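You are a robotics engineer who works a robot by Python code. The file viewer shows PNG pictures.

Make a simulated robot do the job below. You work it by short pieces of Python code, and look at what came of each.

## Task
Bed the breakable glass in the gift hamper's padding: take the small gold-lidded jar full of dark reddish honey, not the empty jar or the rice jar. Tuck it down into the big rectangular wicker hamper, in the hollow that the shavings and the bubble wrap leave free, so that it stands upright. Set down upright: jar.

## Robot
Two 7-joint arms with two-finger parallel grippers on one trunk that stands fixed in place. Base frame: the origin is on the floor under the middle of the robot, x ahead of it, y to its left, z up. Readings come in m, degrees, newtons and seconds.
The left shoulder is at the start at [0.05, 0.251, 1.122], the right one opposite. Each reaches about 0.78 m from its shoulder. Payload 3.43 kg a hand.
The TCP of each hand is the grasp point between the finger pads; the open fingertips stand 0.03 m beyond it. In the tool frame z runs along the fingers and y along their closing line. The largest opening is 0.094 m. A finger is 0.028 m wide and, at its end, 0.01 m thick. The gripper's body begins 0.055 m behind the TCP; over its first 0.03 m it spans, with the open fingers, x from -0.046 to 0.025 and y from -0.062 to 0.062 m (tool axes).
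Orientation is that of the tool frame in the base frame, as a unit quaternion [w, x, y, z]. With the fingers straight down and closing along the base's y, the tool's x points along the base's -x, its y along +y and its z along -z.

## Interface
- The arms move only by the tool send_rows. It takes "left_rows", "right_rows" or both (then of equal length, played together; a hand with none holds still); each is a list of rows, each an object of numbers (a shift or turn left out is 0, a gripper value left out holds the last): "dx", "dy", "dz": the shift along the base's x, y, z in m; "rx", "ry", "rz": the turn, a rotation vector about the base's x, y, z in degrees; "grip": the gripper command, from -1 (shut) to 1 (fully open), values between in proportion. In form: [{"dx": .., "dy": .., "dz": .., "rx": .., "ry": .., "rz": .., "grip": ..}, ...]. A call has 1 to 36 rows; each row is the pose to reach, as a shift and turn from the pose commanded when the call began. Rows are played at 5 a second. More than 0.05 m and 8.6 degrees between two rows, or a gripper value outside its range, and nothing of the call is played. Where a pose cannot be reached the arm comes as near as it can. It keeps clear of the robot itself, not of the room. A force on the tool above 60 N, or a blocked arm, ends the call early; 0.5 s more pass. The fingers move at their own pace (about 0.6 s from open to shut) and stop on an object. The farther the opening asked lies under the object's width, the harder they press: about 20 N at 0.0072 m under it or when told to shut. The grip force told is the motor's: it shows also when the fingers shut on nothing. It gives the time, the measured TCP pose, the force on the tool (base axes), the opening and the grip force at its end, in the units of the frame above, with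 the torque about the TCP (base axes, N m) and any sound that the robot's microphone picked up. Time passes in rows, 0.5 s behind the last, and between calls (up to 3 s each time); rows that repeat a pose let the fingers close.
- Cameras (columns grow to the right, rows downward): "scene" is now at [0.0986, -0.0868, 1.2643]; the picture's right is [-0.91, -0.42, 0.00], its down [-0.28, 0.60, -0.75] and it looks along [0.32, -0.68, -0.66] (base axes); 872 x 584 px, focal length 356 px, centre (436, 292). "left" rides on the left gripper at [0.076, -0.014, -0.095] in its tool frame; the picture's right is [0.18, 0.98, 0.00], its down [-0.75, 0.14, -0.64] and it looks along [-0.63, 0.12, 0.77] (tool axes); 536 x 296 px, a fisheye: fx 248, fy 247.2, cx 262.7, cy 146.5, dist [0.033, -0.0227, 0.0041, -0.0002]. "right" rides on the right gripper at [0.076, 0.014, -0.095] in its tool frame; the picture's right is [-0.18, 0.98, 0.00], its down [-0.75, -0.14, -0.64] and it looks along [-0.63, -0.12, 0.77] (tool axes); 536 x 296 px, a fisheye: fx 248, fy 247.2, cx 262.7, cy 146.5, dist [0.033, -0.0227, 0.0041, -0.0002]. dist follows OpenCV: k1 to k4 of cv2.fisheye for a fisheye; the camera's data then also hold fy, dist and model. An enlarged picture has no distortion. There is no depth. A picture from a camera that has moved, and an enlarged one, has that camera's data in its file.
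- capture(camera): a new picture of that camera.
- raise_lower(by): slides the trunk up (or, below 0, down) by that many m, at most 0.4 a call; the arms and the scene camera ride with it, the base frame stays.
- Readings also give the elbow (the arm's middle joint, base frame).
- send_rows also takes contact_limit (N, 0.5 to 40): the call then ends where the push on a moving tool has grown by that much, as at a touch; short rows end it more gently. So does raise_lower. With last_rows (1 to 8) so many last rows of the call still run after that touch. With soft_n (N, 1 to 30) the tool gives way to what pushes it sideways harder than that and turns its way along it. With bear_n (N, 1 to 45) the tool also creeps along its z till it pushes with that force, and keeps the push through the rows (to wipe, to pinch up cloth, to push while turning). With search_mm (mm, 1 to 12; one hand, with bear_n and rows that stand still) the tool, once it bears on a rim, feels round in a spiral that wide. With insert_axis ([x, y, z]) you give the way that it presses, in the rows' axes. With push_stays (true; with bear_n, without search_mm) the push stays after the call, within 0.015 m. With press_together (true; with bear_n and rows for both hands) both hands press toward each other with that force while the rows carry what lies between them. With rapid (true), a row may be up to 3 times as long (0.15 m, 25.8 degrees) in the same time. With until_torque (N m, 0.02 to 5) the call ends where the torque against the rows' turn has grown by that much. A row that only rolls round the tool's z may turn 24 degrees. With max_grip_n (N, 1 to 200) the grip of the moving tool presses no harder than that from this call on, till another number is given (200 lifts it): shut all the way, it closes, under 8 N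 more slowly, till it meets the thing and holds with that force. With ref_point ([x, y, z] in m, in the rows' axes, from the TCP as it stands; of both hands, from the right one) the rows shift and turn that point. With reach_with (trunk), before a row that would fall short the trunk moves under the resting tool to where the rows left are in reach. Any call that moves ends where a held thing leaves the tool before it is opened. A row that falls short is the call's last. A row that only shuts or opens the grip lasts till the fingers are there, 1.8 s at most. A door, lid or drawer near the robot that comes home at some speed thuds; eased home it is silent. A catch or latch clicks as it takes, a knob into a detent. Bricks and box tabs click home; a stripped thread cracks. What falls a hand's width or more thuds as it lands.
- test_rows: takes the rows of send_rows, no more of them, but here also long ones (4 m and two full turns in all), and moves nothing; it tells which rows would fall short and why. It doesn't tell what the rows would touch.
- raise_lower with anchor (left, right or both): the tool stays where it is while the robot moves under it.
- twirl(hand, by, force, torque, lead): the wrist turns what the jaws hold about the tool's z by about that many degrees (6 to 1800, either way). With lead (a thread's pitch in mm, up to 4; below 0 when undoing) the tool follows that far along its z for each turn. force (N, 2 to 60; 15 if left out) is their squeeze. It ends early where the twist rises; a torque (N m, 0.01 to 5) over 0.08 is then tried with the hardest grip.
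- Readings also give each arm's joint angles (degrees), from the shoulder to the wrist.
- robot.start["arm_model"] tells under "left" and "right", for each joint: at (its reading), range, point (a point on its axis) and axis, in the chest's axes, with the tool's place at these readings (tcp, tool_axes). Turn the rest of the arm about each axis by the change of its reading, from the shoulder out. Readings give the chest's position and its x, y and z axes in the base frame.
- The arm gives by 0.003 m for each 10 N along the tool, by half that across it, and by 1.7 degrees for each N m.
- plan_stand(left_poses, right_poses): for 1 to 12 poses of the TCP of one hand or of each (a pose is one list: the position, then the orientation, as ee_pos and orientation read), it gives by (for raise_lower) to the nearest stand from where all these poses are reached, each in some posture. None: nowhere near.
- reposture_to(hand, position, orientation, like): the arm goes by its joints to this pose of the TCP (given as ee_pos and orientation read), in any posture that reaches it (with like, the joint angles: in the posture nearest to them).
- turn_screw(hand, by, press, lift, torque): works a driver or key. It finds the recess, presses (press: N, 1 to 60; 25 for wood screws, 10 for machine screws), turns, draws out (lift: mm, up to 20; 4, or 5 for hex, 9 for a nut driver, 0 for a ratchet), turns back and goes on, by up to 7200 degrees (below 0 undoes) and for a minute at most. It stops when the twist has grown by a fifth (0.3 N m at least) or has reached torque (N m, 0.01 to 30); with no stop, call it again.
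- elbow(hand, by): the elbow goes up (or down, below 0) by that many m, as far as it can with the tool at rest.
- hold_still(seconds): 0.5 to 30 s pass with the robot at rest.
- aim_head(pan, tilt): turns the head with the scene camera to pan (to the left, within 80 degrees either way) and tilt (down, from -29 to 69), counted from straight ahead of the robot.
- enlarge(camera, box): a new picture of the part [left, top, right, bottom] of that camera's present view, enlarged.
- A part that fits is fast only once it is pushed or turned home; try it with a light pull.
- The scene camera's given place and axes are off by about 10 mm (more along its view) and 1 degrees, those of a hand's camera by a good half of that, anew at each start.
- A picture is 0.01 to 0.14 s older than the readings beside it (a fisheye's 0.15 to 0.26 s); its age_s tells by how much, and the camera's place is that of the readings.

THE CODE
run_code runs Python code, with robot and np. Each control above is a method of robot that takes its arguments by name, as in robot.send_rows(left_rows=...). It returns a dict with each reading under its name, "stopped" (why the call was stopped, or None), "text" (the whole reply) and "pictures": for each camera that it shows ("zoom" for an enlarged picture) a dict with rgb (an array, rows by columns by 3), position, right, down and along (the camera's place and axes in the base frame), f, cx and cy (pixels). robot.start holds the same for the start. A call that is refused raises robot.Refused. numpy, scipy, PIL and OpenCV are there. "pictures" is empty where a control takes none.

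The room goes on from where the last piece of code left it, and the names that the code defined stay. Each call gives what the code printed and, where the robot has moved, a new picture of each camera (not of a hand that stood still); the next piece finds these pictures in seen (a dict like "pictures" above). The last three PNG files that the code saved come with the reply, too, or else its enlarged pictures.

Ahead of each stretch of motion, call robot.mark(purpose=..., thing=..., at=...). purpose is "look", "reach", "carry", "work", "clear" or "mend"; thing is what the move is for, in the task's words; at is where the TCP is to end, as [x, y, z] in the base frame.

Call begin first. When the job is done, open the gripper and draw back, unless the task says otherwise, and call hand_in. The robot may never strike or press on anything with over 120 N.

Request:
begin()

```text
The code runs in /workdir/runs/start0.
time_s: 0.0
left_ee_pos: [0.3399, -0.0285, 1.1847]
left_orientation: [-0.001, -0.001, 1.0, -0.001]
left_wrist_force: [0.4, -0.1, 0.2]
left_moment: [0.02, 0.01, -0.03]
left_opening: 0.094
left_finger_force: 0.1
left_joint angles: [116.7, 0.7, -71.5, 79.5, -65.2, 111.4, -91.9]
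left_elbow: [0.3147, 0.2377, 1.2605]
right_ee_pos: [0.2269, -0.3327, 1.1416]
right_orientation: [0.0, 0.0, 1.0, 0.0]
right_wrist_force: [-0.3, -0.6, 0.8]
right_moment: [0.01, -0.01, 0.01]
right_opening: 0.0941
right_finger_force: 0.0
right_joint angles: [16.5, 110.8, 25.9, 129.4, -45.4, 106.5, -132.0]
right_elbow: [0.035, -0.527, 1.2371]
trunk travel left (down, up): [-0.337, 0.095]
chest position: [0.0002, 0.0004, 1.1215]
chest axes: [[1.0, 0.0, 0.0], [0.0, 1.0, 0.0], [0.0, 0.0, 1.0]]
head pan, tilt: [-65.2, 41.1]
at 0 s; pictures: scene, right, left
```

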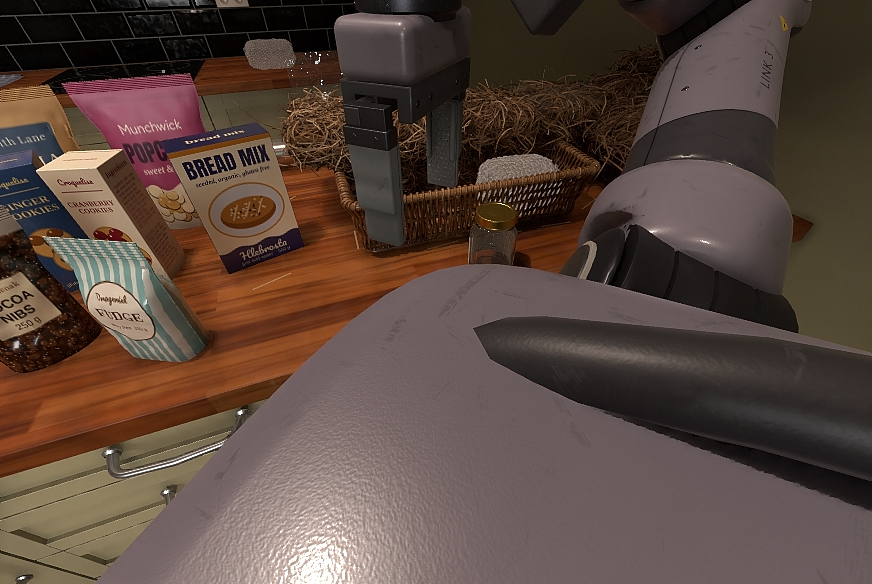

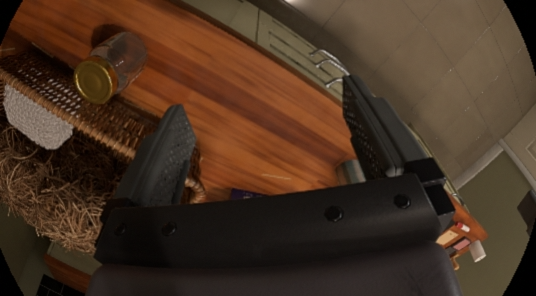

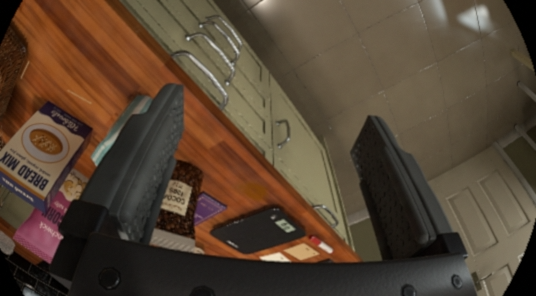

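```python
s=robot.start
for k,v in s.items():
    if k not in('pictures','text'): print(k,v)
for c,p in s['pictures'].items():
    print(c,{k:v for k,v in p.items() if k!='rgb'})
r=robot.enlarge(camera='scene',box=[270,20,660,280])
```

```text
stopped None
time_s 0.0
left_ee_pos [0.3399, -0.0285, 1.1847]
left_orientation [-0.001, -0.001, 1.0, -0.001]
left_wrist_force [0.4, -0.1, 0.2]
left_moment [0.02, 0.01, -0.03]
left_opening 0.094
left_finger_force 0.1
left_joint angles [116.7, 0.7, -71.5, 79.5, -65.2, 111.4, -91.9]
left_elbow [0.3147, 0.2377, 1.2605]
right_ee_pos [0.2269, -0.3327, 1.1416]
right_orientation [0.0, 0.0, 1.0, 0.0]
right_wrist_force [-0.3, -0.6, 0.8]
right_moment [0.01, -0.01, 0.01]
right_opening 0.0941
right_finger_force 0.0
right_joint angles [16.5, 110.8, 25.9, 129.4, -45.4, 106.5, -132.0]
right_elbow [0.035, -0.527, 1.2371]
trunk travel left (down, up) [-0.337, 0.095]
chest position [0.0002, 0.0004, 1.1215]
chest axes [[1.0, 0.0, 0.0], [0.0, 1.0, 0.0], [0.0, 0.0, 1.0]]
head pan, tilt [-65.2, 41.1]
arm_model {'left': {'at': [116.71, 0.65, -71.51, 79.52, -65.21, 111.37, -91.86], 'range': [[-66.0, 170.0], [-23.0, 147.0], [-147.0, 147.0], [2.0, 144.0], [-164.0, 164.0], [-115.0, 115.0], [-172.0, 172.0]], 'point': [[0.05, 0.1867, 0.0], [0.05, 0.2511, 0.0], [0.1297, 0.2522, 0.0401], [0.3132, 0.2356, 0.1395], [0.3341, 0.1535, 0.181], [0.3404, -0.0287, 0.2525], [0.3403, -0.0288, 0.1975]], 'axis': [[0.0, -1.0, 0.0], [-0.4495, 0.0, 0.8933], [-0.8932, -0.0114, -0.4495], [0.4295, -0.3172, -0.8455], [-0.0317, 0.9304, -0.3652], [0.9994, 0.0337, -0.0009], [0.0009, 0.0009, 1.0]], 'slides': [False, False, False, False, False, False, False], 'tcp': [0.3402, -0.0289, 0.0625], 'tool_axes': [[-1.0, -0.0012, 0.0009], [-0.0012, 1.0, -0.0009], [-0.0009, -0.0009, -1.0]]}, 'right':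 {'at': [16.55, 110.8, 25.86, 129.39, -45.35, 106.5, -131.96], 'range': [[-66.0, 170.0], [-23.0, 147.0], [-147.0, 147.0], [2.0, 144.0], [-164.0, 164.0], [-115.0, 115.0], [-172.0, 172.0]], 'point': [[0.05, -0.1867, 0.0], [0.05, -0.2511, 0.0], [0.041, -0.3346, 0.0304], [0.0348, -0.5262, 0.1142], [0.1018, -0.473, 0.1539], [0.2274, -0.3334, 0.2096], [0.2274, -0.3334, 0.1546]], 'axis': [[0.0, -1.0, 0.0], [-0.9586, 0.0, -0.2848], [-0.1011, -0.9348, 0.3404], [-0.6577, 0.3195, 0.6822], [0.6411, 0.7129, 0.2841], [-0.7436, 0.6687, 0.0001], [0.0001, 0.0002, -1.0]], 'slides': [False, False, False, False, False, False, False], 'tcp': [0.2274, -0.3334, 0.0196], 'tool_axes': [[-1.0, 0.0, -0.0001], [0.0, 1.0, 0.0002], [0.0001, 0.0002, -1.0]]}}
scene {'position': array([ 0.0986, -0.0868,  1.2643]), 'right': array([-0.9074, -0.4202,  0.    ]), 'down': array([-0.2762,  0.5964, -0.7537]), 'along': array([ 0.3167, -0.6839, -0.6572]), 'f': 355.7, 'cx': 436.0, 'cy': 292.0, 'age_s': 0.031}
right {'position': array([ 0.1515, -0.3203,  1.2373]), 'right': array([1.831e-01, 9.831e-01, 1.000e-04]), 'down': array([ 0.7538, -0.1405,  0.6418]), 'along': array([ 0.631 , -0.1175, -0.7669]), 'f': 248.0, 'cx': 262.7, 'cy': 146.5, 'fy': 247.2, 'dist': array([ 0.033 , -0.0227,  0.0041, -0.0002]), 'model': 'fisheye', 'age_s': 0.176}
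left {'position': array([ 0.2643, -0.0428,  1.28  ]), 'right': array([-0.1848,  0.9828, -0.0015]), 'down': array([0.7534, 0.1426, 0.642 ]), 'along': array([ 0.6311,  0.1175, -0.7668]), 'f': 248.0, 'cx': 262.7, 'cy': 146.5, 'fy': 247.2, 'dist': array([ 0.033 , -0.0227,  0.0041, -0.0002]), 'model': 'fisheye', 'age_s': 0.203}
at 0 s; pictures: 002_zoom.png
```

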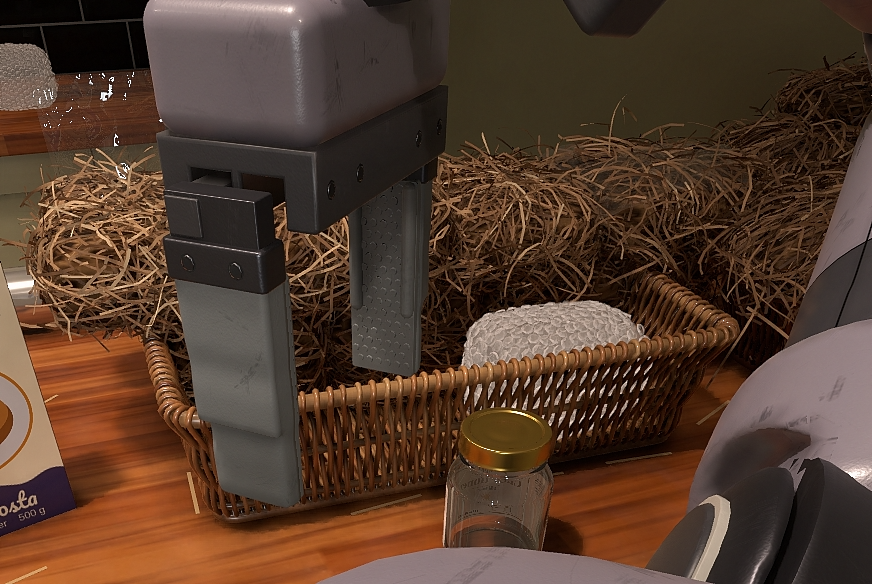

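```python
from PIL import Image
def save(p,name,sc=2):
    im=Image.fromarray(p['rgb']); im=im.resize((int(im.width*sc),int(im.height*sc)),Image.LANCZOS); im.save(name)
for c in('right','left'):
    r=robot.capture(camera=c); save(r['pictures'][c],c+'.png',2.5)
```

```text
at 0 s; pictures: right.png, left.png
```

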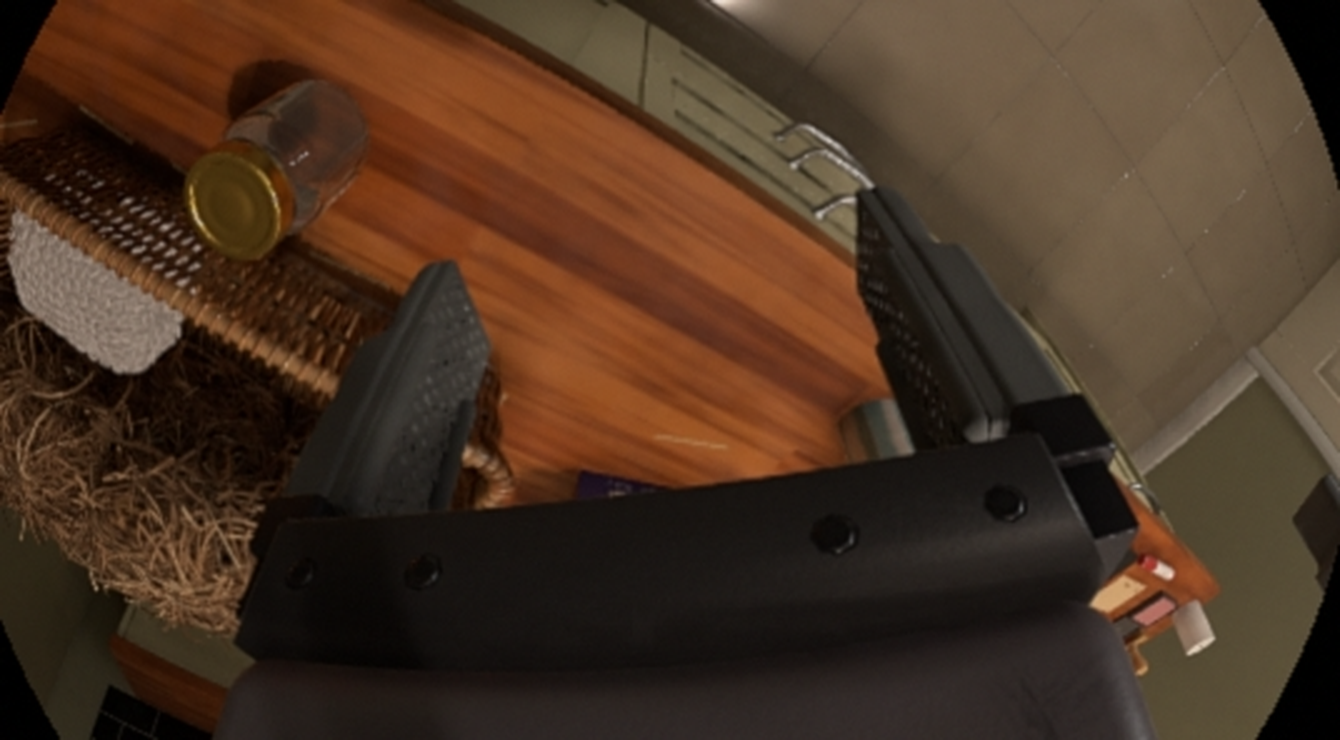

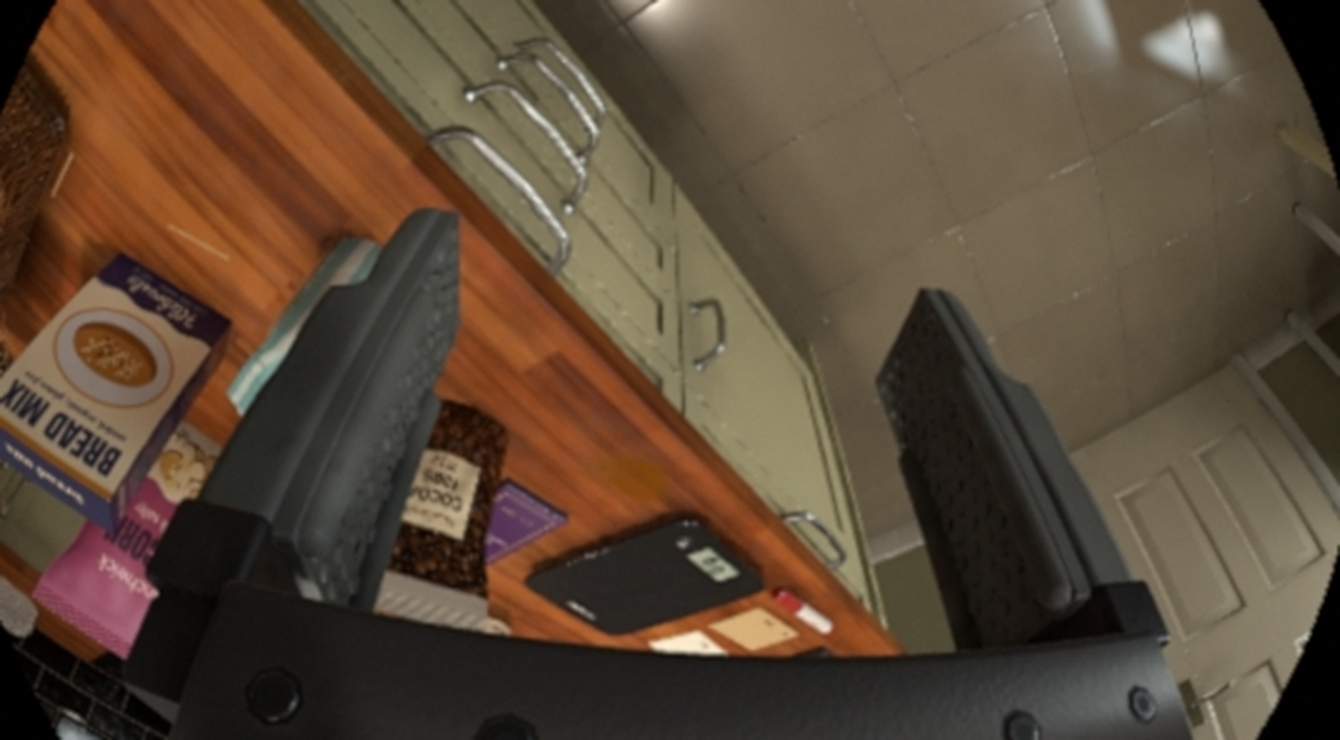

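```python
import cv2
from scipy.spatial.transform import Rotation as Rot
def ray(p,u,v):
    if p.get('model')=='fisheye':
        K=np.array([[p['f'],0,p['cx']],[0,p['fy'],p['cy']],[0,0,1]])
        x=(u-p['cx'])/p['f']; y=(v-p['cy'])/p['fy']; td=np.hypot(x,y); k=p['dist']; t=td
        for _ in range(30):
            f=t*(1+k[0]*t**2+k[1]*t**4+k[2]*t**6+k[3]*t**8)-td
            df=1+3*k[0]*t**2+5*k[1]*t**4+7*k[2]*t**6+9*k[3]*t**8
            t-=f/df
        d=np.array([np.sin(t)*x/max(td,1e-9),np.sin(t)*y/max(td,1e-9),np.cos(t)])
    else:
        d=np.array([(u-p['cx'])/p['f'],(v-p['cy'])/p.get('fy',p['f']),1.])
    w=d[0]*np.array(p['right'])+d[1]*np.array(p['down'])+d[2]*np.array(p['along'])
    return np.array(p['position']),w/np.linalg.norm(w)
def proj(p,X):
    X=np.array(X,float)-p['position']; d=np.array([X@p['right'],X@p['down'],X@p['along']])
    if p.get('model')=='fisheye':
        r=np.hypot(d[0],d[1]); t=np.arctan2(r,d[2]); k=p['dist']
        td=t*(1+k[0]*t**2+k[1]*t**4+k[2]*t**6+k[3]*t**8)
        return np.array([p['cx']+p['f']*td*d[0]/r,p['cy']+p['fy']*td*d[1]/r])
    return np.array([p['cx']+p['f']*d[0]/d[2],p['cy']+p.get('fy',p['f'])*d[1]/d[2]])
def onz(p,u,v,z):
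    o,d=ray(p,u,v); return o+d*(z-o[2])/d[2]
def tri(*rs):
    A=np.zeros((3,3));b=np.zeros(3)
    for o,d in rs:
        M=np.eye(3)-np.outer(d,d);A+=M;b+=M@o
    X=np.linalg.solve(A,b)
    return X,[float(np.linalg.norm(np.cross(X-o,d))) for o,d in rs]
S0=s['pictures']['scene'];R0=s['pictures']['right'];L0=s['pictures']['left']
np.set_printoptions(precision=4,suppress=True)
print('lid',tri(ray(S0,496,212),ray(R0,233/2.5,203/2.5)))
print('bread corner',tri(ray(S0,304,246),ray(L0,122/2.5,255/2.5),ray(R0,581/2.5,472/2.5)))
print('bread corner2',tri(ray(S0,229,274),ray(L0,231/2.5,322/2.5)))
print('straw',tri(ray(S0,291,273),ray(L0,170/2.5,226/2.5),ray(R0,655/2.5,437/2.5)))
print('straw',tri(ray(S0,253,289),ray(L0,229/2.5,259/2.5),ray(R0,727/2.5,447/2.5)))
```

```text
lid (array([ 0.2027, -0.503 ,  1.0361]), [0.0016004150874102461, 0.0016004150874102563])
bread corner (array([ 0.5171, -0.4517,  0.9215]), [0.0038932711450002403, 0.00444462043682232, 0.006817166682800425])
bread corner2 (array([ 0.5866, -0.3533,  0.912 ]), [0.0006033854694892511, 0.0006033854694892294])
straw (array([ 0.486 , -0.3852,  0.921 ]), [0.003457226826642756, 0.0034663749974613287, 0.0053656115381840045])
straw (array([ 0.5131, -0.3335,  0.9173]), [0.004416012854214663, 0.003857905212088832, 0.006495764389236663])
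at 0 s; pictures: none, as the robot has not moved
```

```python
for uv in[(0,467),(130,430),(280,385),(813,222),(795,240)]: print('edge',onz(S0,*uv,0.92))
for uv in[(440,10),(640,110),(850,265)]: print('edgeR',onz(R0,uv[0]/2.5,uv[1]/2.5,0.92))
for uv in[(265,0),(550,290),(880,640)]: print('edgeL',onz(L0,uv[0]/2.5,uv[1]/2.5,0.92))
print('hamper bottom',onz(S0,375,253,.92),onz(S0,570,217,.92))
for z in (1.0,1.02,1.04):print('rim',onz(S0,345,202,z),onz(S0,597,166,z),onz(S0,562,143,z))
```

```text
edge [ 0.5317 -0.0451  0.92  ]
edge [ 0.4576 -0.1198  0.92  ]
edge [ 0.3575 -0.2253  0.92  ]
edge [-0.301  -0.9303  0.92  ]
edge [-0.2531 -0.8391  0.92  ]
edgeR [ 0.1644 -0.4326  0.92  ]
edgeR [ 0.2411 -0.3457  0.92  ]
edgeR [ 0.355  -0.2389  0.92  ]
edgeL [ 0.3192 -0.2747  0.92  ]
edgeL [ 0.5062 -0.0734  0.92  ]
edgeL [1.0058 0.4218 0.92  ]
hamper bottom [ 0.3998 -0.4926  0.92  ] [ 0.1215 -0.7556  0.92  ]
rim [ 0.4491 -0.4989  1.    ] [ 0.1012 -0.8219  1.    ] [ 0.1845 -0.9247  1.    ]
rim [ 0.4226 -0.4677  1.02  ] [ 0.101  -0.7663  1.02  ] [ 0.178  -0.8613  1.02  ]
rim [ 0.3961 -0.4365  1.04  ] [ 0.1008 -0.7107  1.04  ] [ 0.1715 -0.7979  1.04  ]
at 0 s; pictures: none, as the robot has not moved
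```

```python
a=robot.enlarge(camera='scene',box=[430,185,565,275])
b=robot.enlarge(camera='right',box=[40,10,190,120])
c=robot.enlarge(camera='scene',box=[0,20,400,380])
```

```text
at 0 s; pictures: 005_zoom.png, 006_zoom.png, 007_zoom.png
```

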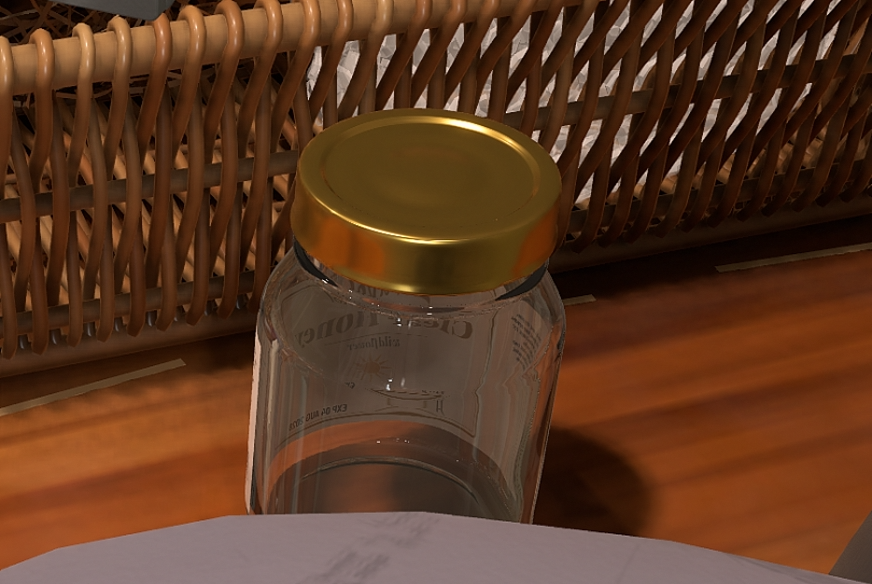

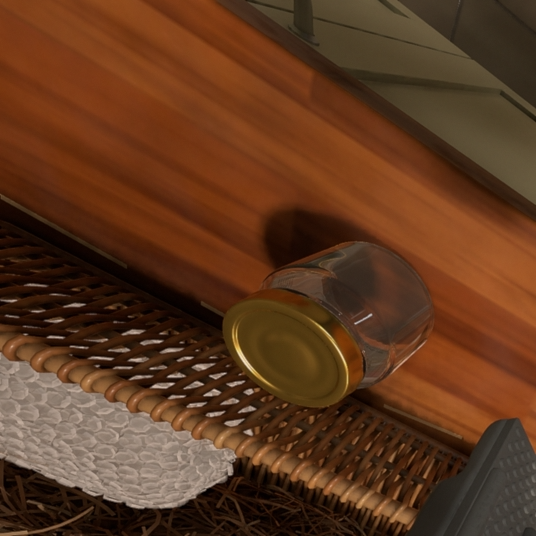

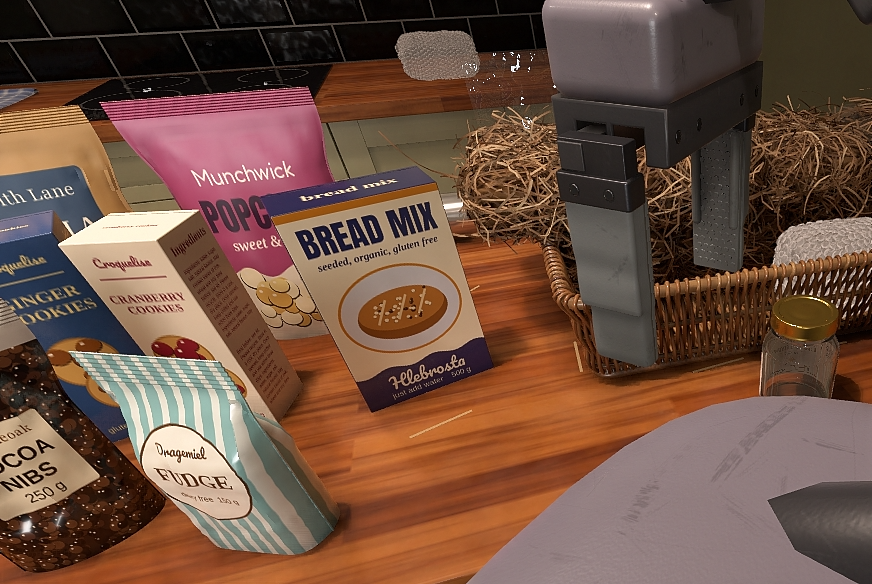

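```python
a=robot.enlarge(camera='scene',box=[215,20,395,180])
b=robot.enlarge(camera='scene',box=[520,20,720,220])
c=robot.enlarge(camera='right',box=[400,170,520,290])
```

```text
at 0 s; pictures: 008_zoom.png, 009_zoom.png, 010_zoom.png
```

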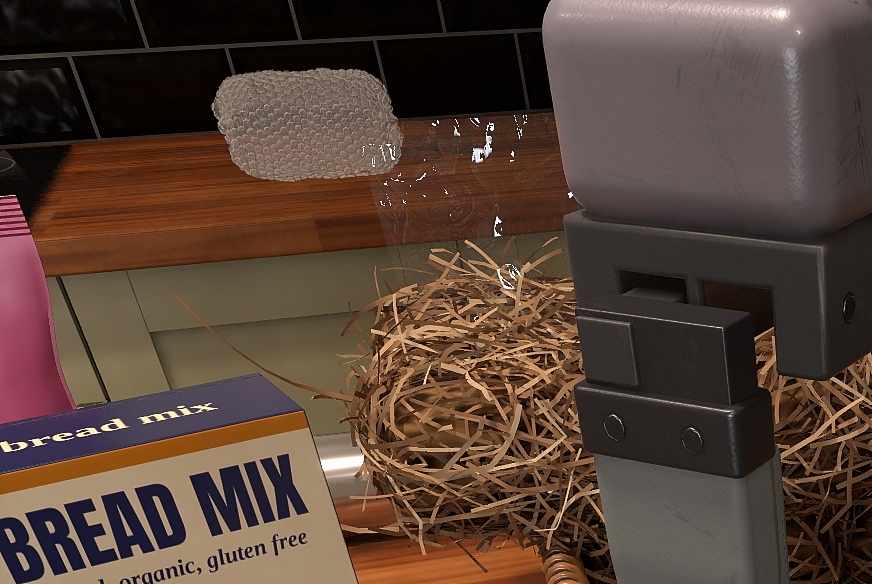

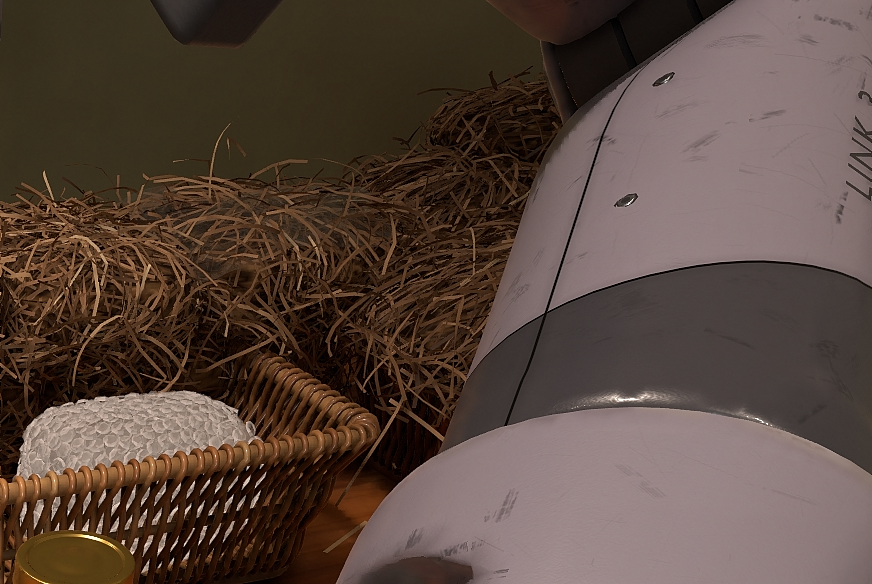

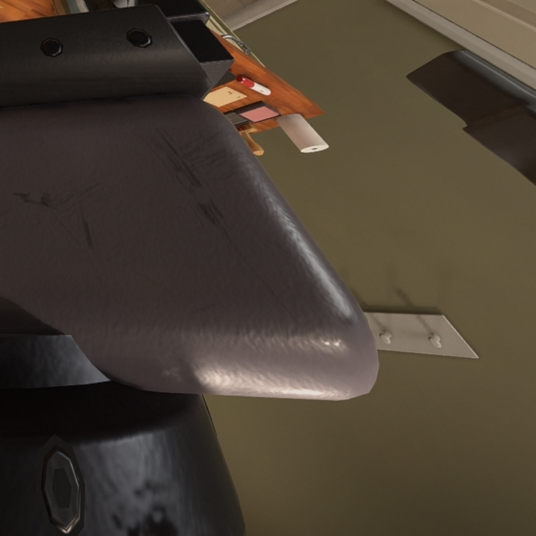

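```python
robot.mark(purpose='look',thing='honey jar, empty jar and rice jar',at=s['right_ee_pos'])
r=robot.aim_head(pan=-15,tilt=22)
print(r['text'])
```

```text
time_s: 1.6
left_ee_pos: [0.3399, -0.0285, 1.1847]
left_orientation: [-0.001, -0.001, 1.0, -0.001]
left_wrist_force: [-0.8, -0.1, 0.0]
left_moment: [0.02, 0.02, 0.01]
left_opening: 0.094
left_finger_force: 0.1
left_joint angles: [116.7, 0.7, -71.5, 79.5, -65.2, 111.4, -91.9]
left_elbow: [0.3147, 0.2377, 1.2605]
right_ee_pos: [0.2269, -0.3327, 1.1416]
right_orientation: [0.0, 0.0, 1.0, 0.0]
right_wrist_force: [0.2, -0.1, -0.9]
right_moment: [0.02, 0.0, 0.0]
right_opening: 0.0941
right_finger_force: 0.1
right_joint angles: [16.5, 110.8, 25.9, 129.4, -45.4, 106.5, -132.0]
right_elbow: [0.035, -0.527, 1.2371]
trunk travel left (down, up): [-0.337, 0.095]
chest position: [0.0002, 0.0004, 1.1215]
chest axes: [[1.0, 0.0, 0.0], [0.0, 1.0, 0.0], [0.0, 0.0, 1.0]]
head pan, tilt: [-15.0, 22.1]
at 2 s; pictures: scene
```

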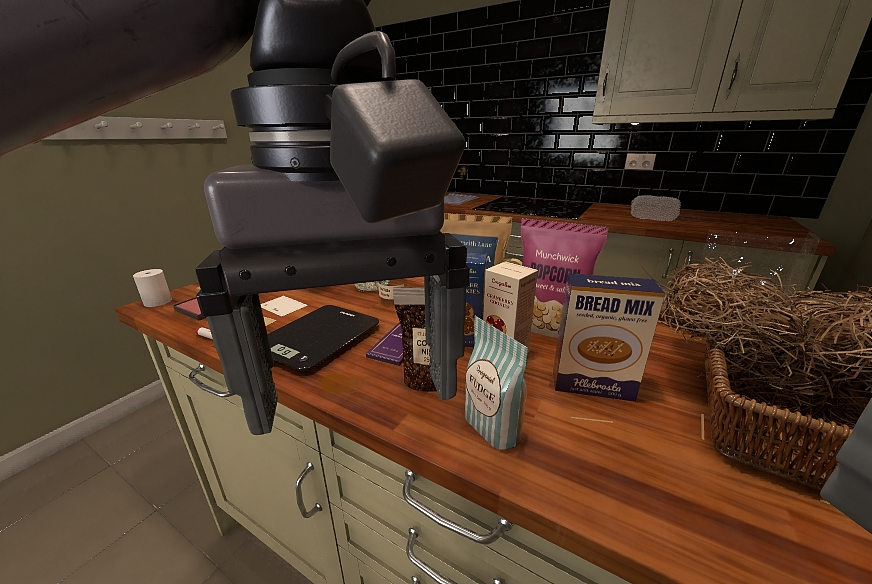

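```python
S1=seen['scene']
a=robot.enlarge(camera='scene',box=[320,245,450,335])
b=robot.enlarge(camera='scene',box=[640,220,872,500])
print(onz(S1,368,291,.92),onz(S1,388,301,.92))
c=robot.enlarge(camera='left',box=[120,170,330,290])
```

```text
[ 1.1193 -0.0832  0.92  ] [ 1.0334 -0.1284  0.92  ]
at 2 s; pictures: 013_zoom.png, 014_zoom.png, 015_zoom.png
```

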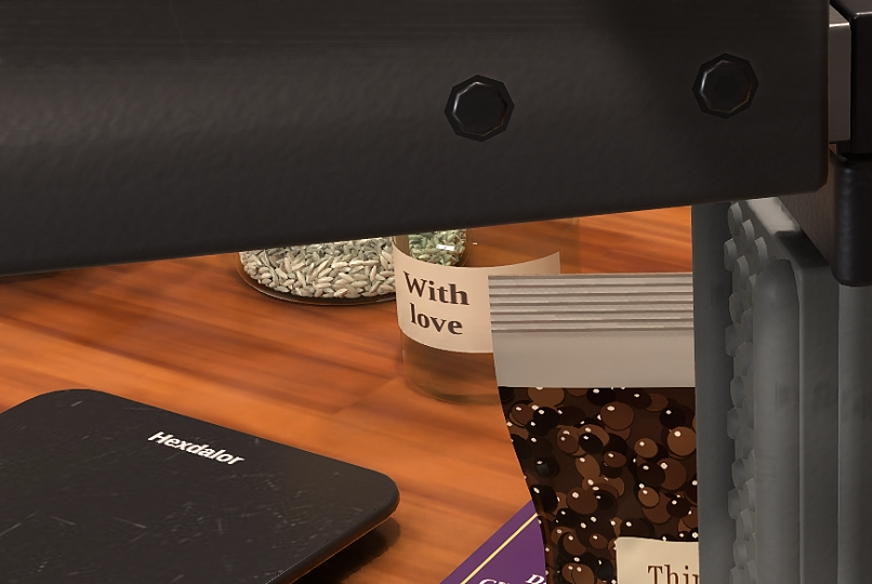

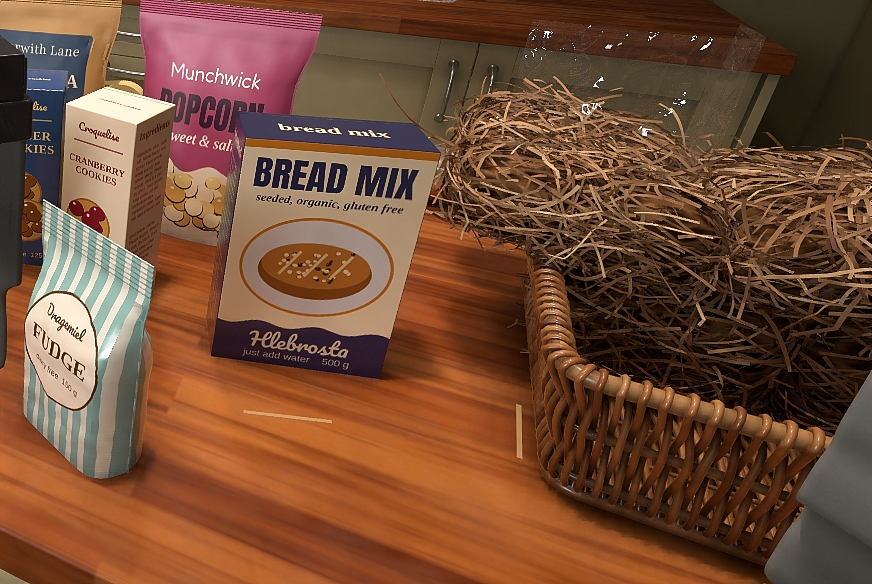

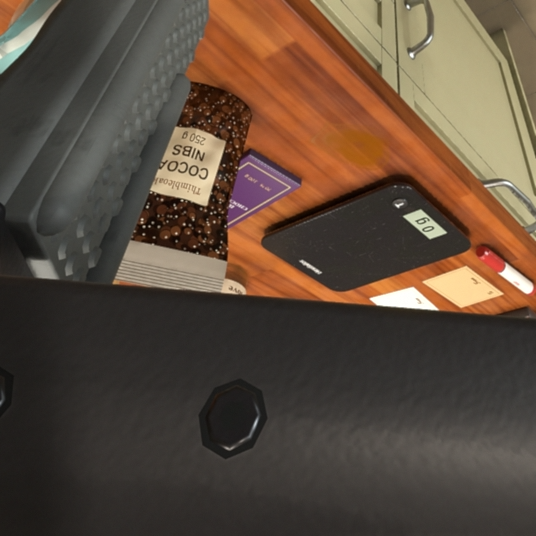

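```python
robot.mark(purpose='look',thing='hollow in the wicker hamper',at=s['right_ee_pos'])
r=robot.aim_head(pan=-72,tilt=26)
S2=robot.capture(camera='scene')['pictures']['scene']
print({k:v for k,v in S2.items() if k!='rgb'})
Z1=robot.enlarge(camera='right',box=[0,60,200,260])['pictures']['zoom']
print({k:v for k,v in Z1.items() if k!='rgb'})
def gam(p,name,g=0.6,sc=1.5):
    a=(255*(p['rgb']/255.)**g).astype(np.uint8); im=Image.fromarray(a); im.resize((int(im.width*sc),int(im.height*sc)),Image.LANCZOS).save(name)
gam(Z1,'z1.png',0.6,2)
```

```text
{'position': array([ 0.0911, -0.1003,  1.2911]), 'right': array([-0.9506, -0.3103,  0.    ]), 'down': array([-0.1358,  0.416 , -0.8992]), 'along': array([ 0.279 , -0.8548, -0.4376]), 'f': 355.7, 'cx': 436.0, 'cy': 292.0, 'age_s': 0.046}
{'position': array([ 0.1515, -0.3203,  1.2373]), 'right': array([0.1831, 0.9831, 0.0001]), 'down': array([ 0.7538, -0.1405,  0.6418]), 'along': array([ 0.631 , -0.1175, -0.7669]), 'f': 194.0, 'cx': 416.0, 'cy': 119.6, 'age_s': 0.191}
at 3 s; pictures: scene, z1.png
```

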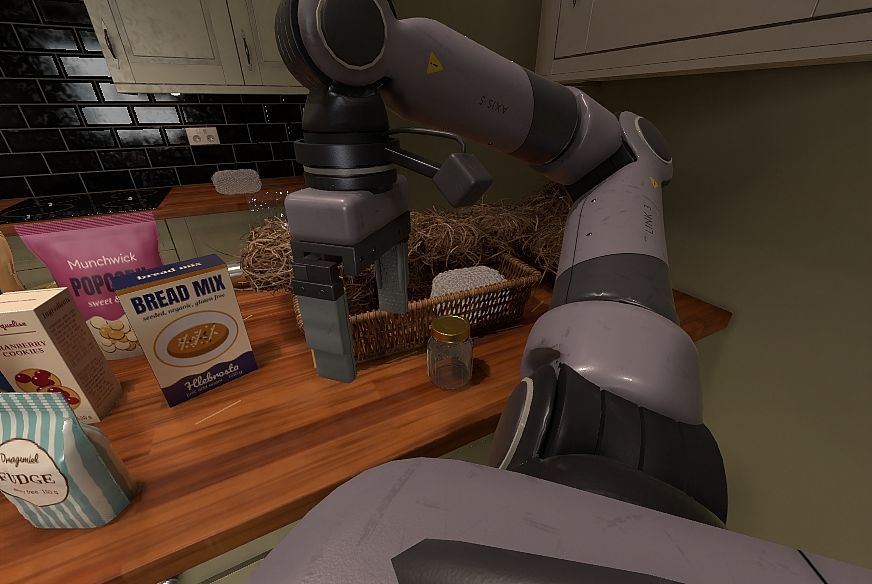

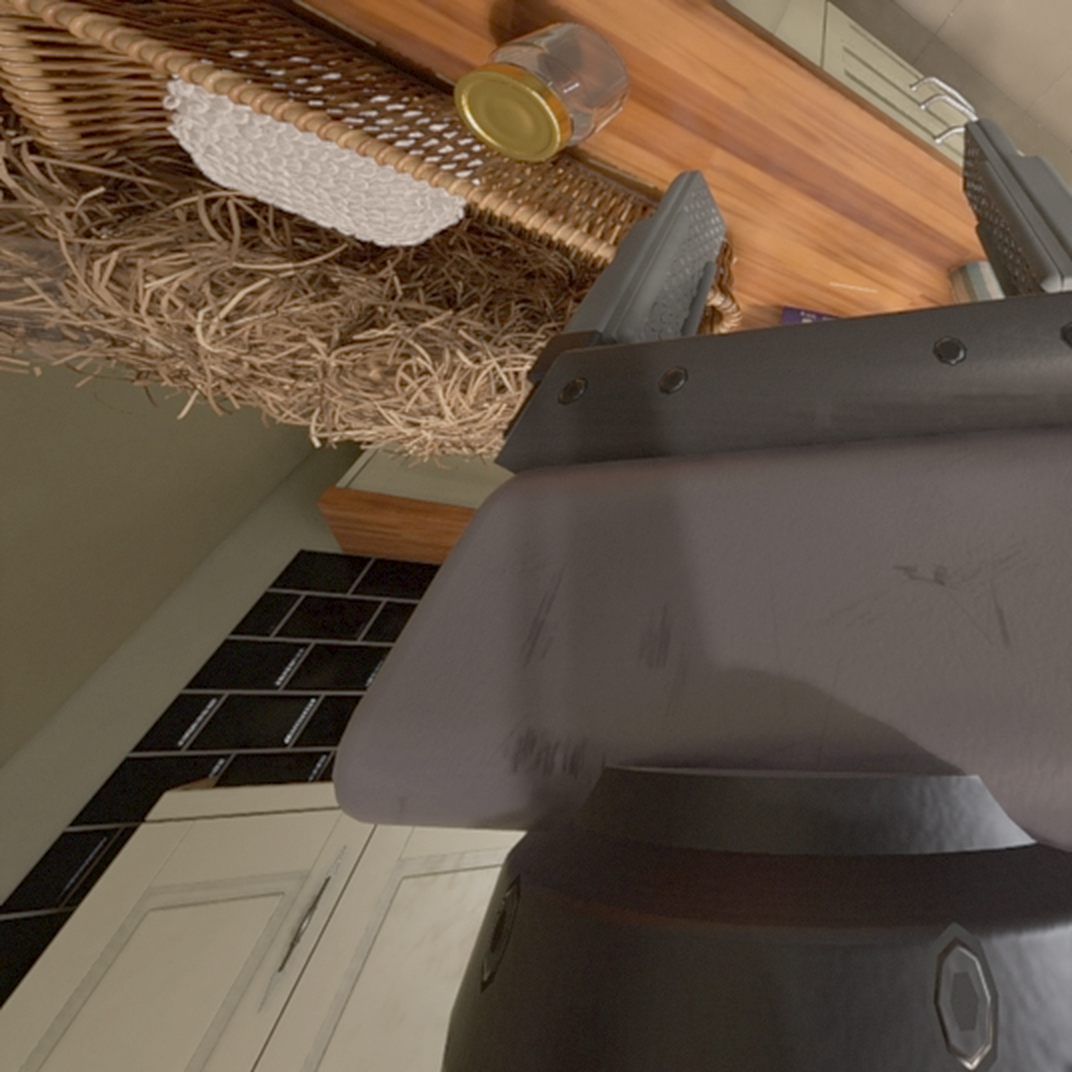

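```python
Z2=robot.enlarge(camera='scene',box=[380,305,525,402])['pictures']['zoom']
Z3=robot.enlarge(camera='scene',box=[270,190,570,390])['pictures']['zoom']
Z4=robot.enlarge(camera='right',box=[60,20,160,115])['pictures']['zoom']
gam(Z2,'z2.png',0.7,1);gam(Z3,'z3.png',0.6,1.5);gam(Z4,'z4.png',0.7,2)
```

```text
at 3 s; pictures: z2.png, z3.png, z4.png
```

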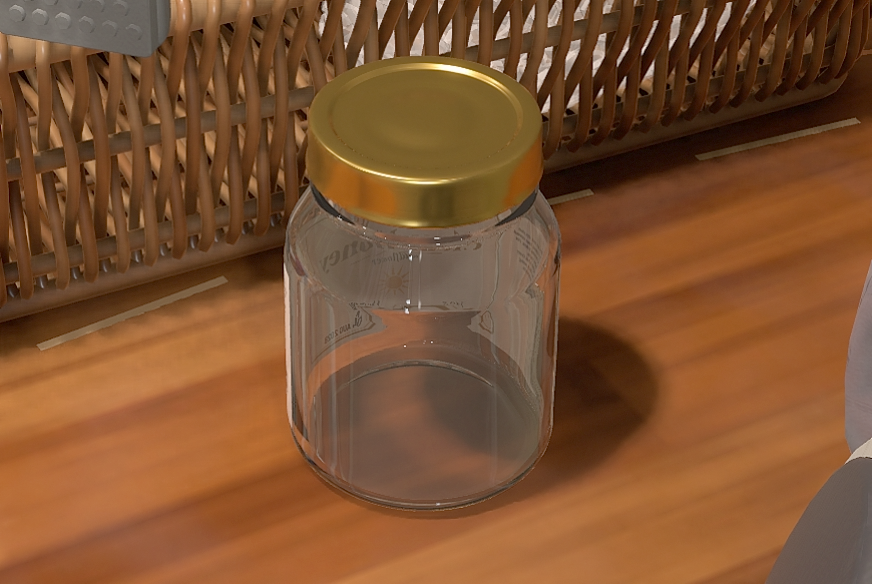

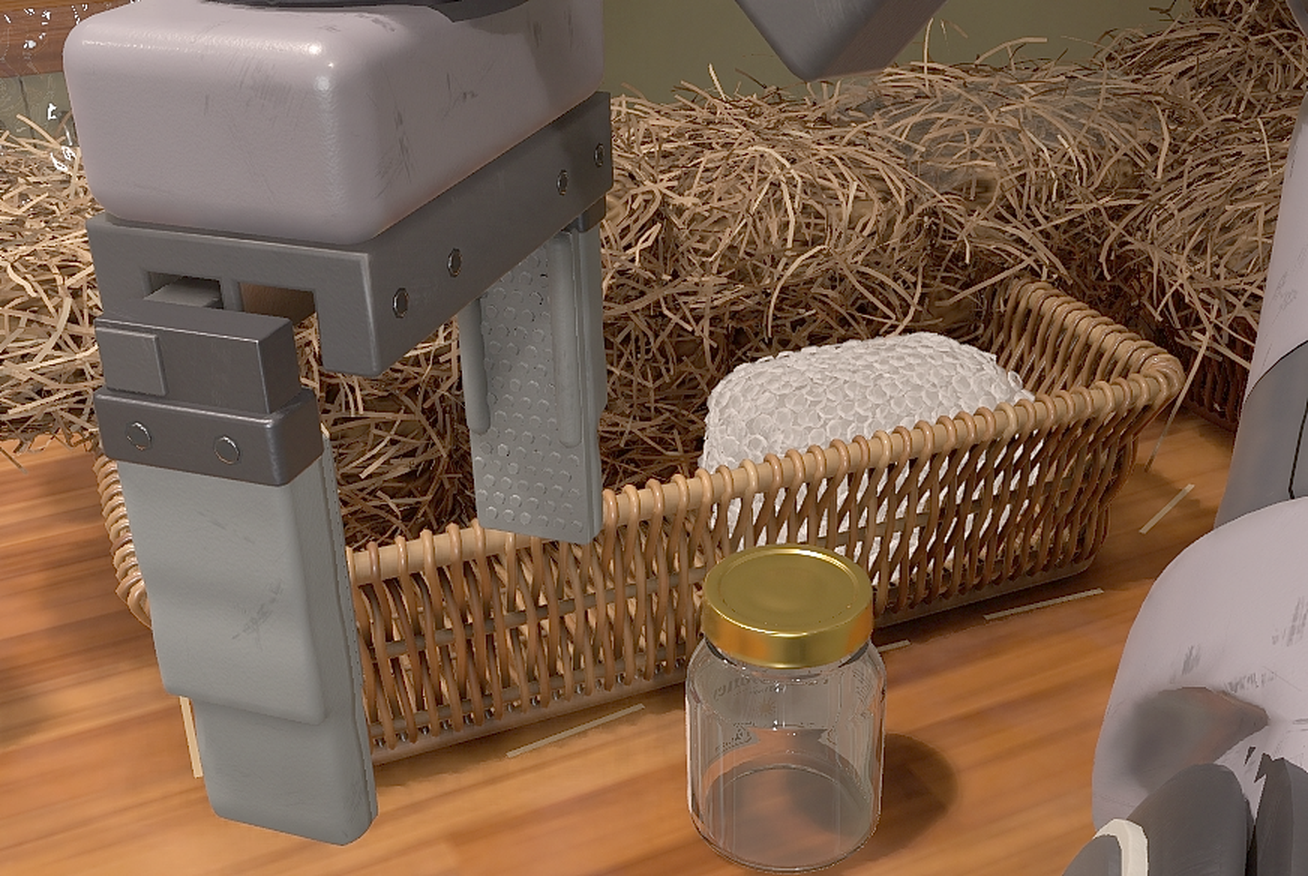

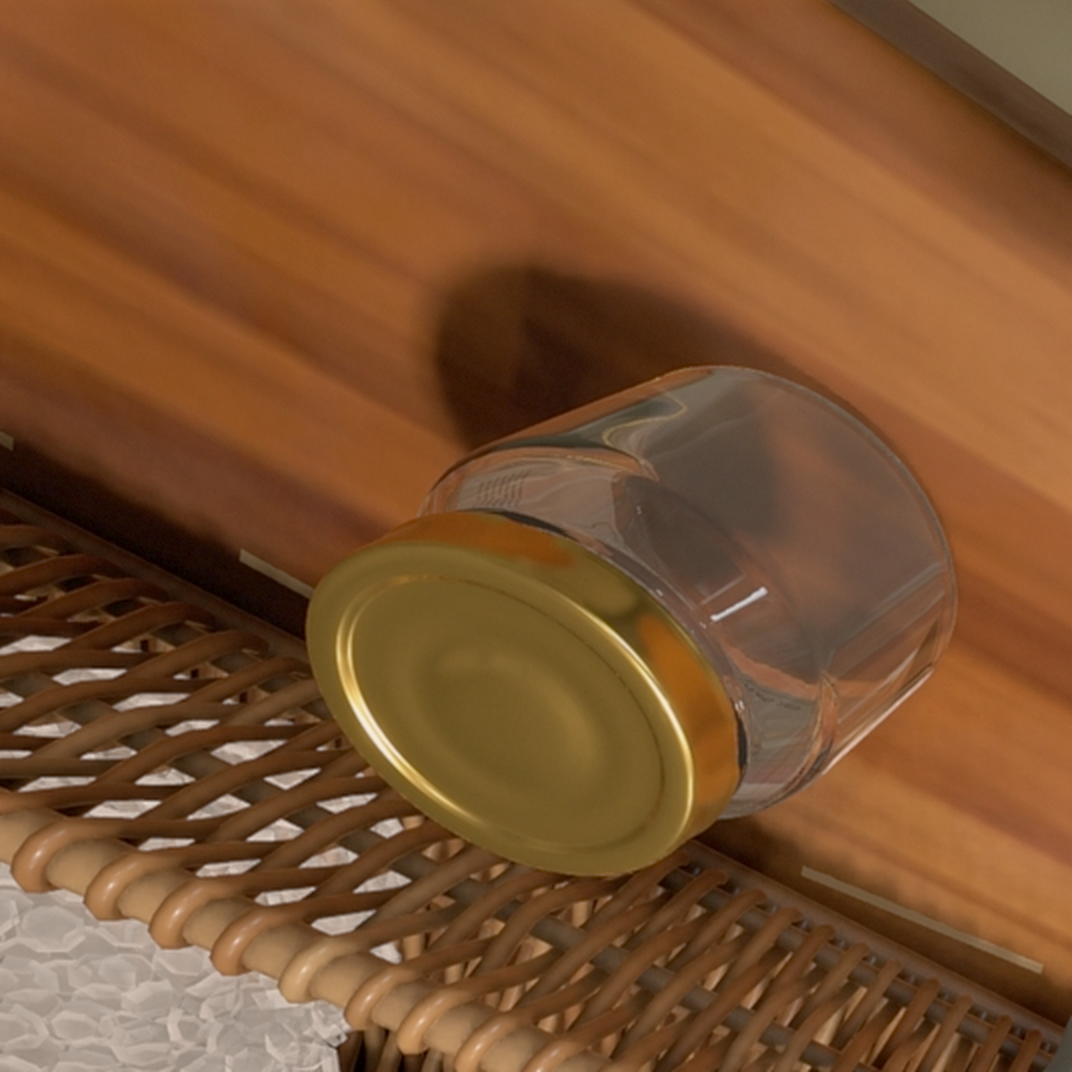

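```python
Z5=robot.enlarge(camera='right',box=[0,0,110,130])['pictures']['zoom']
print({k:v for k,v in Z5.items() if k!='rgb'})
gam(Z5,'z5.png',0.7,2)
for uv in [(0,0),(0,200),(0,400),(268,0),(535,0)]: print(uv,onz(Z5,*uv,.92))
Z6=robot.enlarge(camera='scene',box=[500,170,780,400])['pictures']['zoom'];gam(Z6,'z6.png',0.7,1)
print(onz(S2,525,350,.92),onz(S2,550,290,.92),onz(S2,500,415,.92),onz(S2,690,335,.92),onz(S2,675,295,.92),onz(S2,731,313,.92))
```

```text
{'position': array([ 0.1515, -0.3203,  1.2373]), 'right': array([0.1831, 0.9831, 0.0001]), 'down': array([ 0.7538, -0.1405,  0.6418]), 'along': array([ 0.631 , -0.1175, -0.7669]), 'f': 259.1, 'cx': 555.5, 'cy': 555.5, 'age_s': 0.191}
(0, 0) [-0.0525 -0.6052  0.92  ]
(0, 200) [-0.0018 -0.7117  0.92  ]
(0, 400) [ 0.0926 -0.9098  0.92  ]
(268, 0) [-0.0244 -0.4546  0.92  ]
(535, 0) [ 0.0035 -0.3046  0.92  ]
[ 0.1032 -0.6495  0.92  ] [ 0.0697 -0.921   0.92  ] [ 0.1213 -0.4804  0.92  ] [-0.1916 -0.7973  0.92  ] [-0.2097 -0.9837  0.92  ] [-0.3002 -0.9228  0.92  ]
at 3 s; pictures: z5.png, z6.png
```

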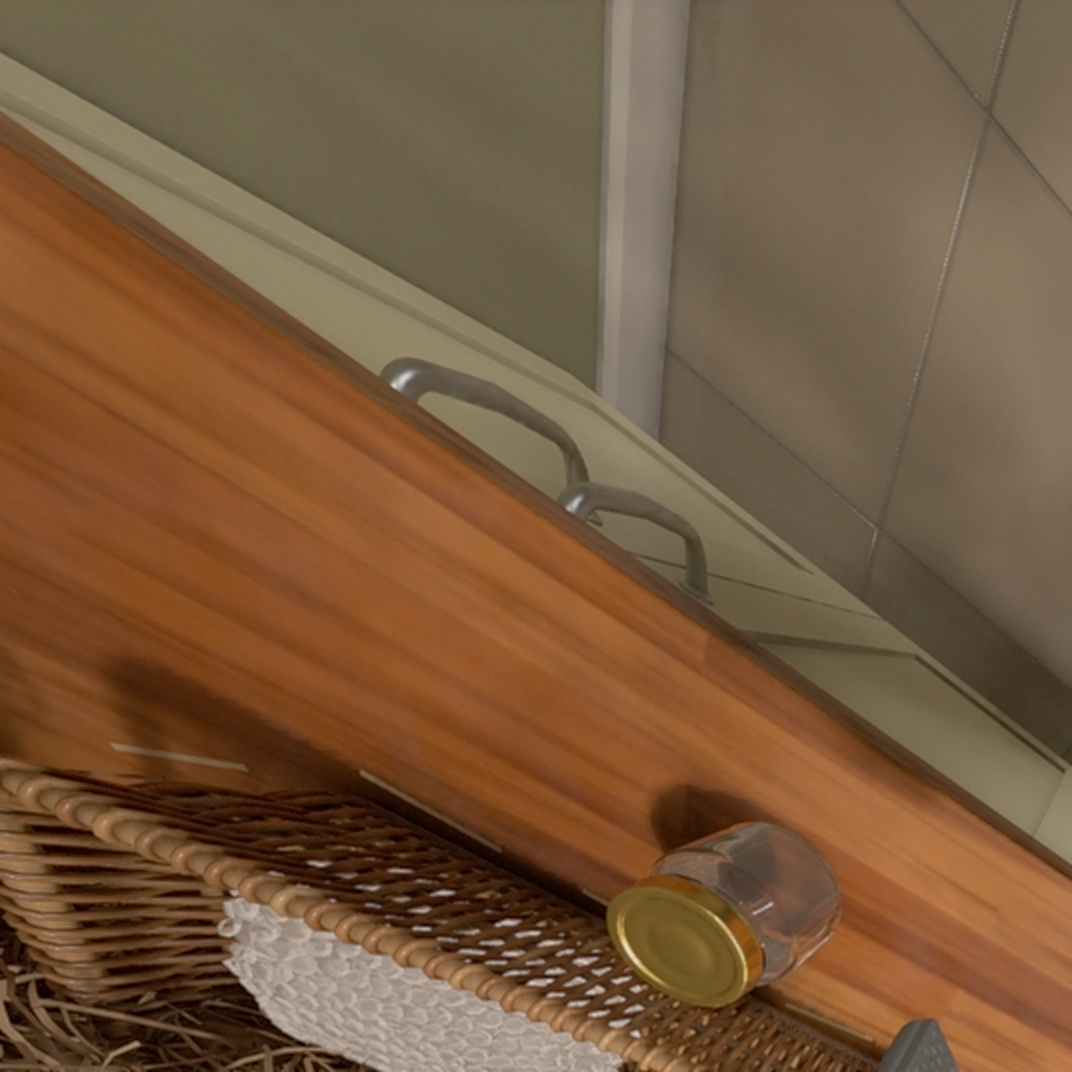

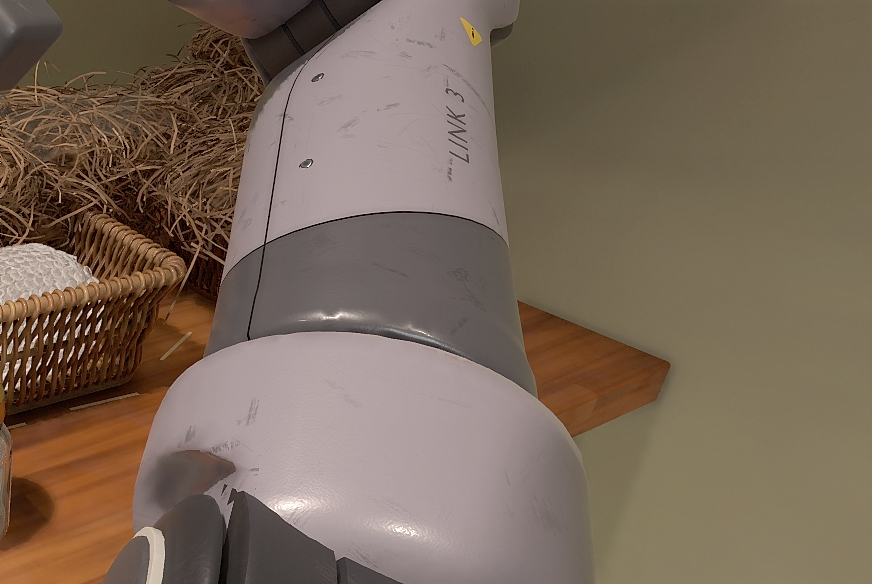

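```python
Z7=robot.enlarge(camera='right',box=[0,0,40,70])['pictures']['zoom']
print({k:v for k,v in Z7.items() if k!='rgb'})
gam(Z7,'z7.png',0.7,1.5)
h,w=Z7['rgb'].shape[:2]
for uv in [(0,0),(0,h/2),(0,h),(w,0),(w,h)]: print(uv,onz(Z7,*uv,.92))
im=Image.fromarray(S1['rgb']).crop((470,220,560,300)).resize((900,800),Image.LANCZOS);im.save('c.png')
```

```text
{'position': array([ 0.1515, -0.3203,  1.2373]), 'right': array([0.1831, 0.9831, 0.0001]), 'down': array([ 0.7538, -0.1405,  0.6418]), 'along': array([ 0.631 , -0.1175, -0.7669]), 'f': 315.0, 'cx': 675.3, 'cy': 675.3, 'age_s': 0.191}
(0, 0) [-0.0525 -0.6052  0.92  ]
(0, 268.0) [ 0.0052 -0.7263  0.92  ]
(0, 536) [ 0.1229 -0.9733  0.92  ]
(536, 0) [-0.0063 -0.3575  0.92  ]
(536, 536) [ 0.2169 -0.4683  0.92  ]
at 3 s; pictures: z7.png, c.png
```

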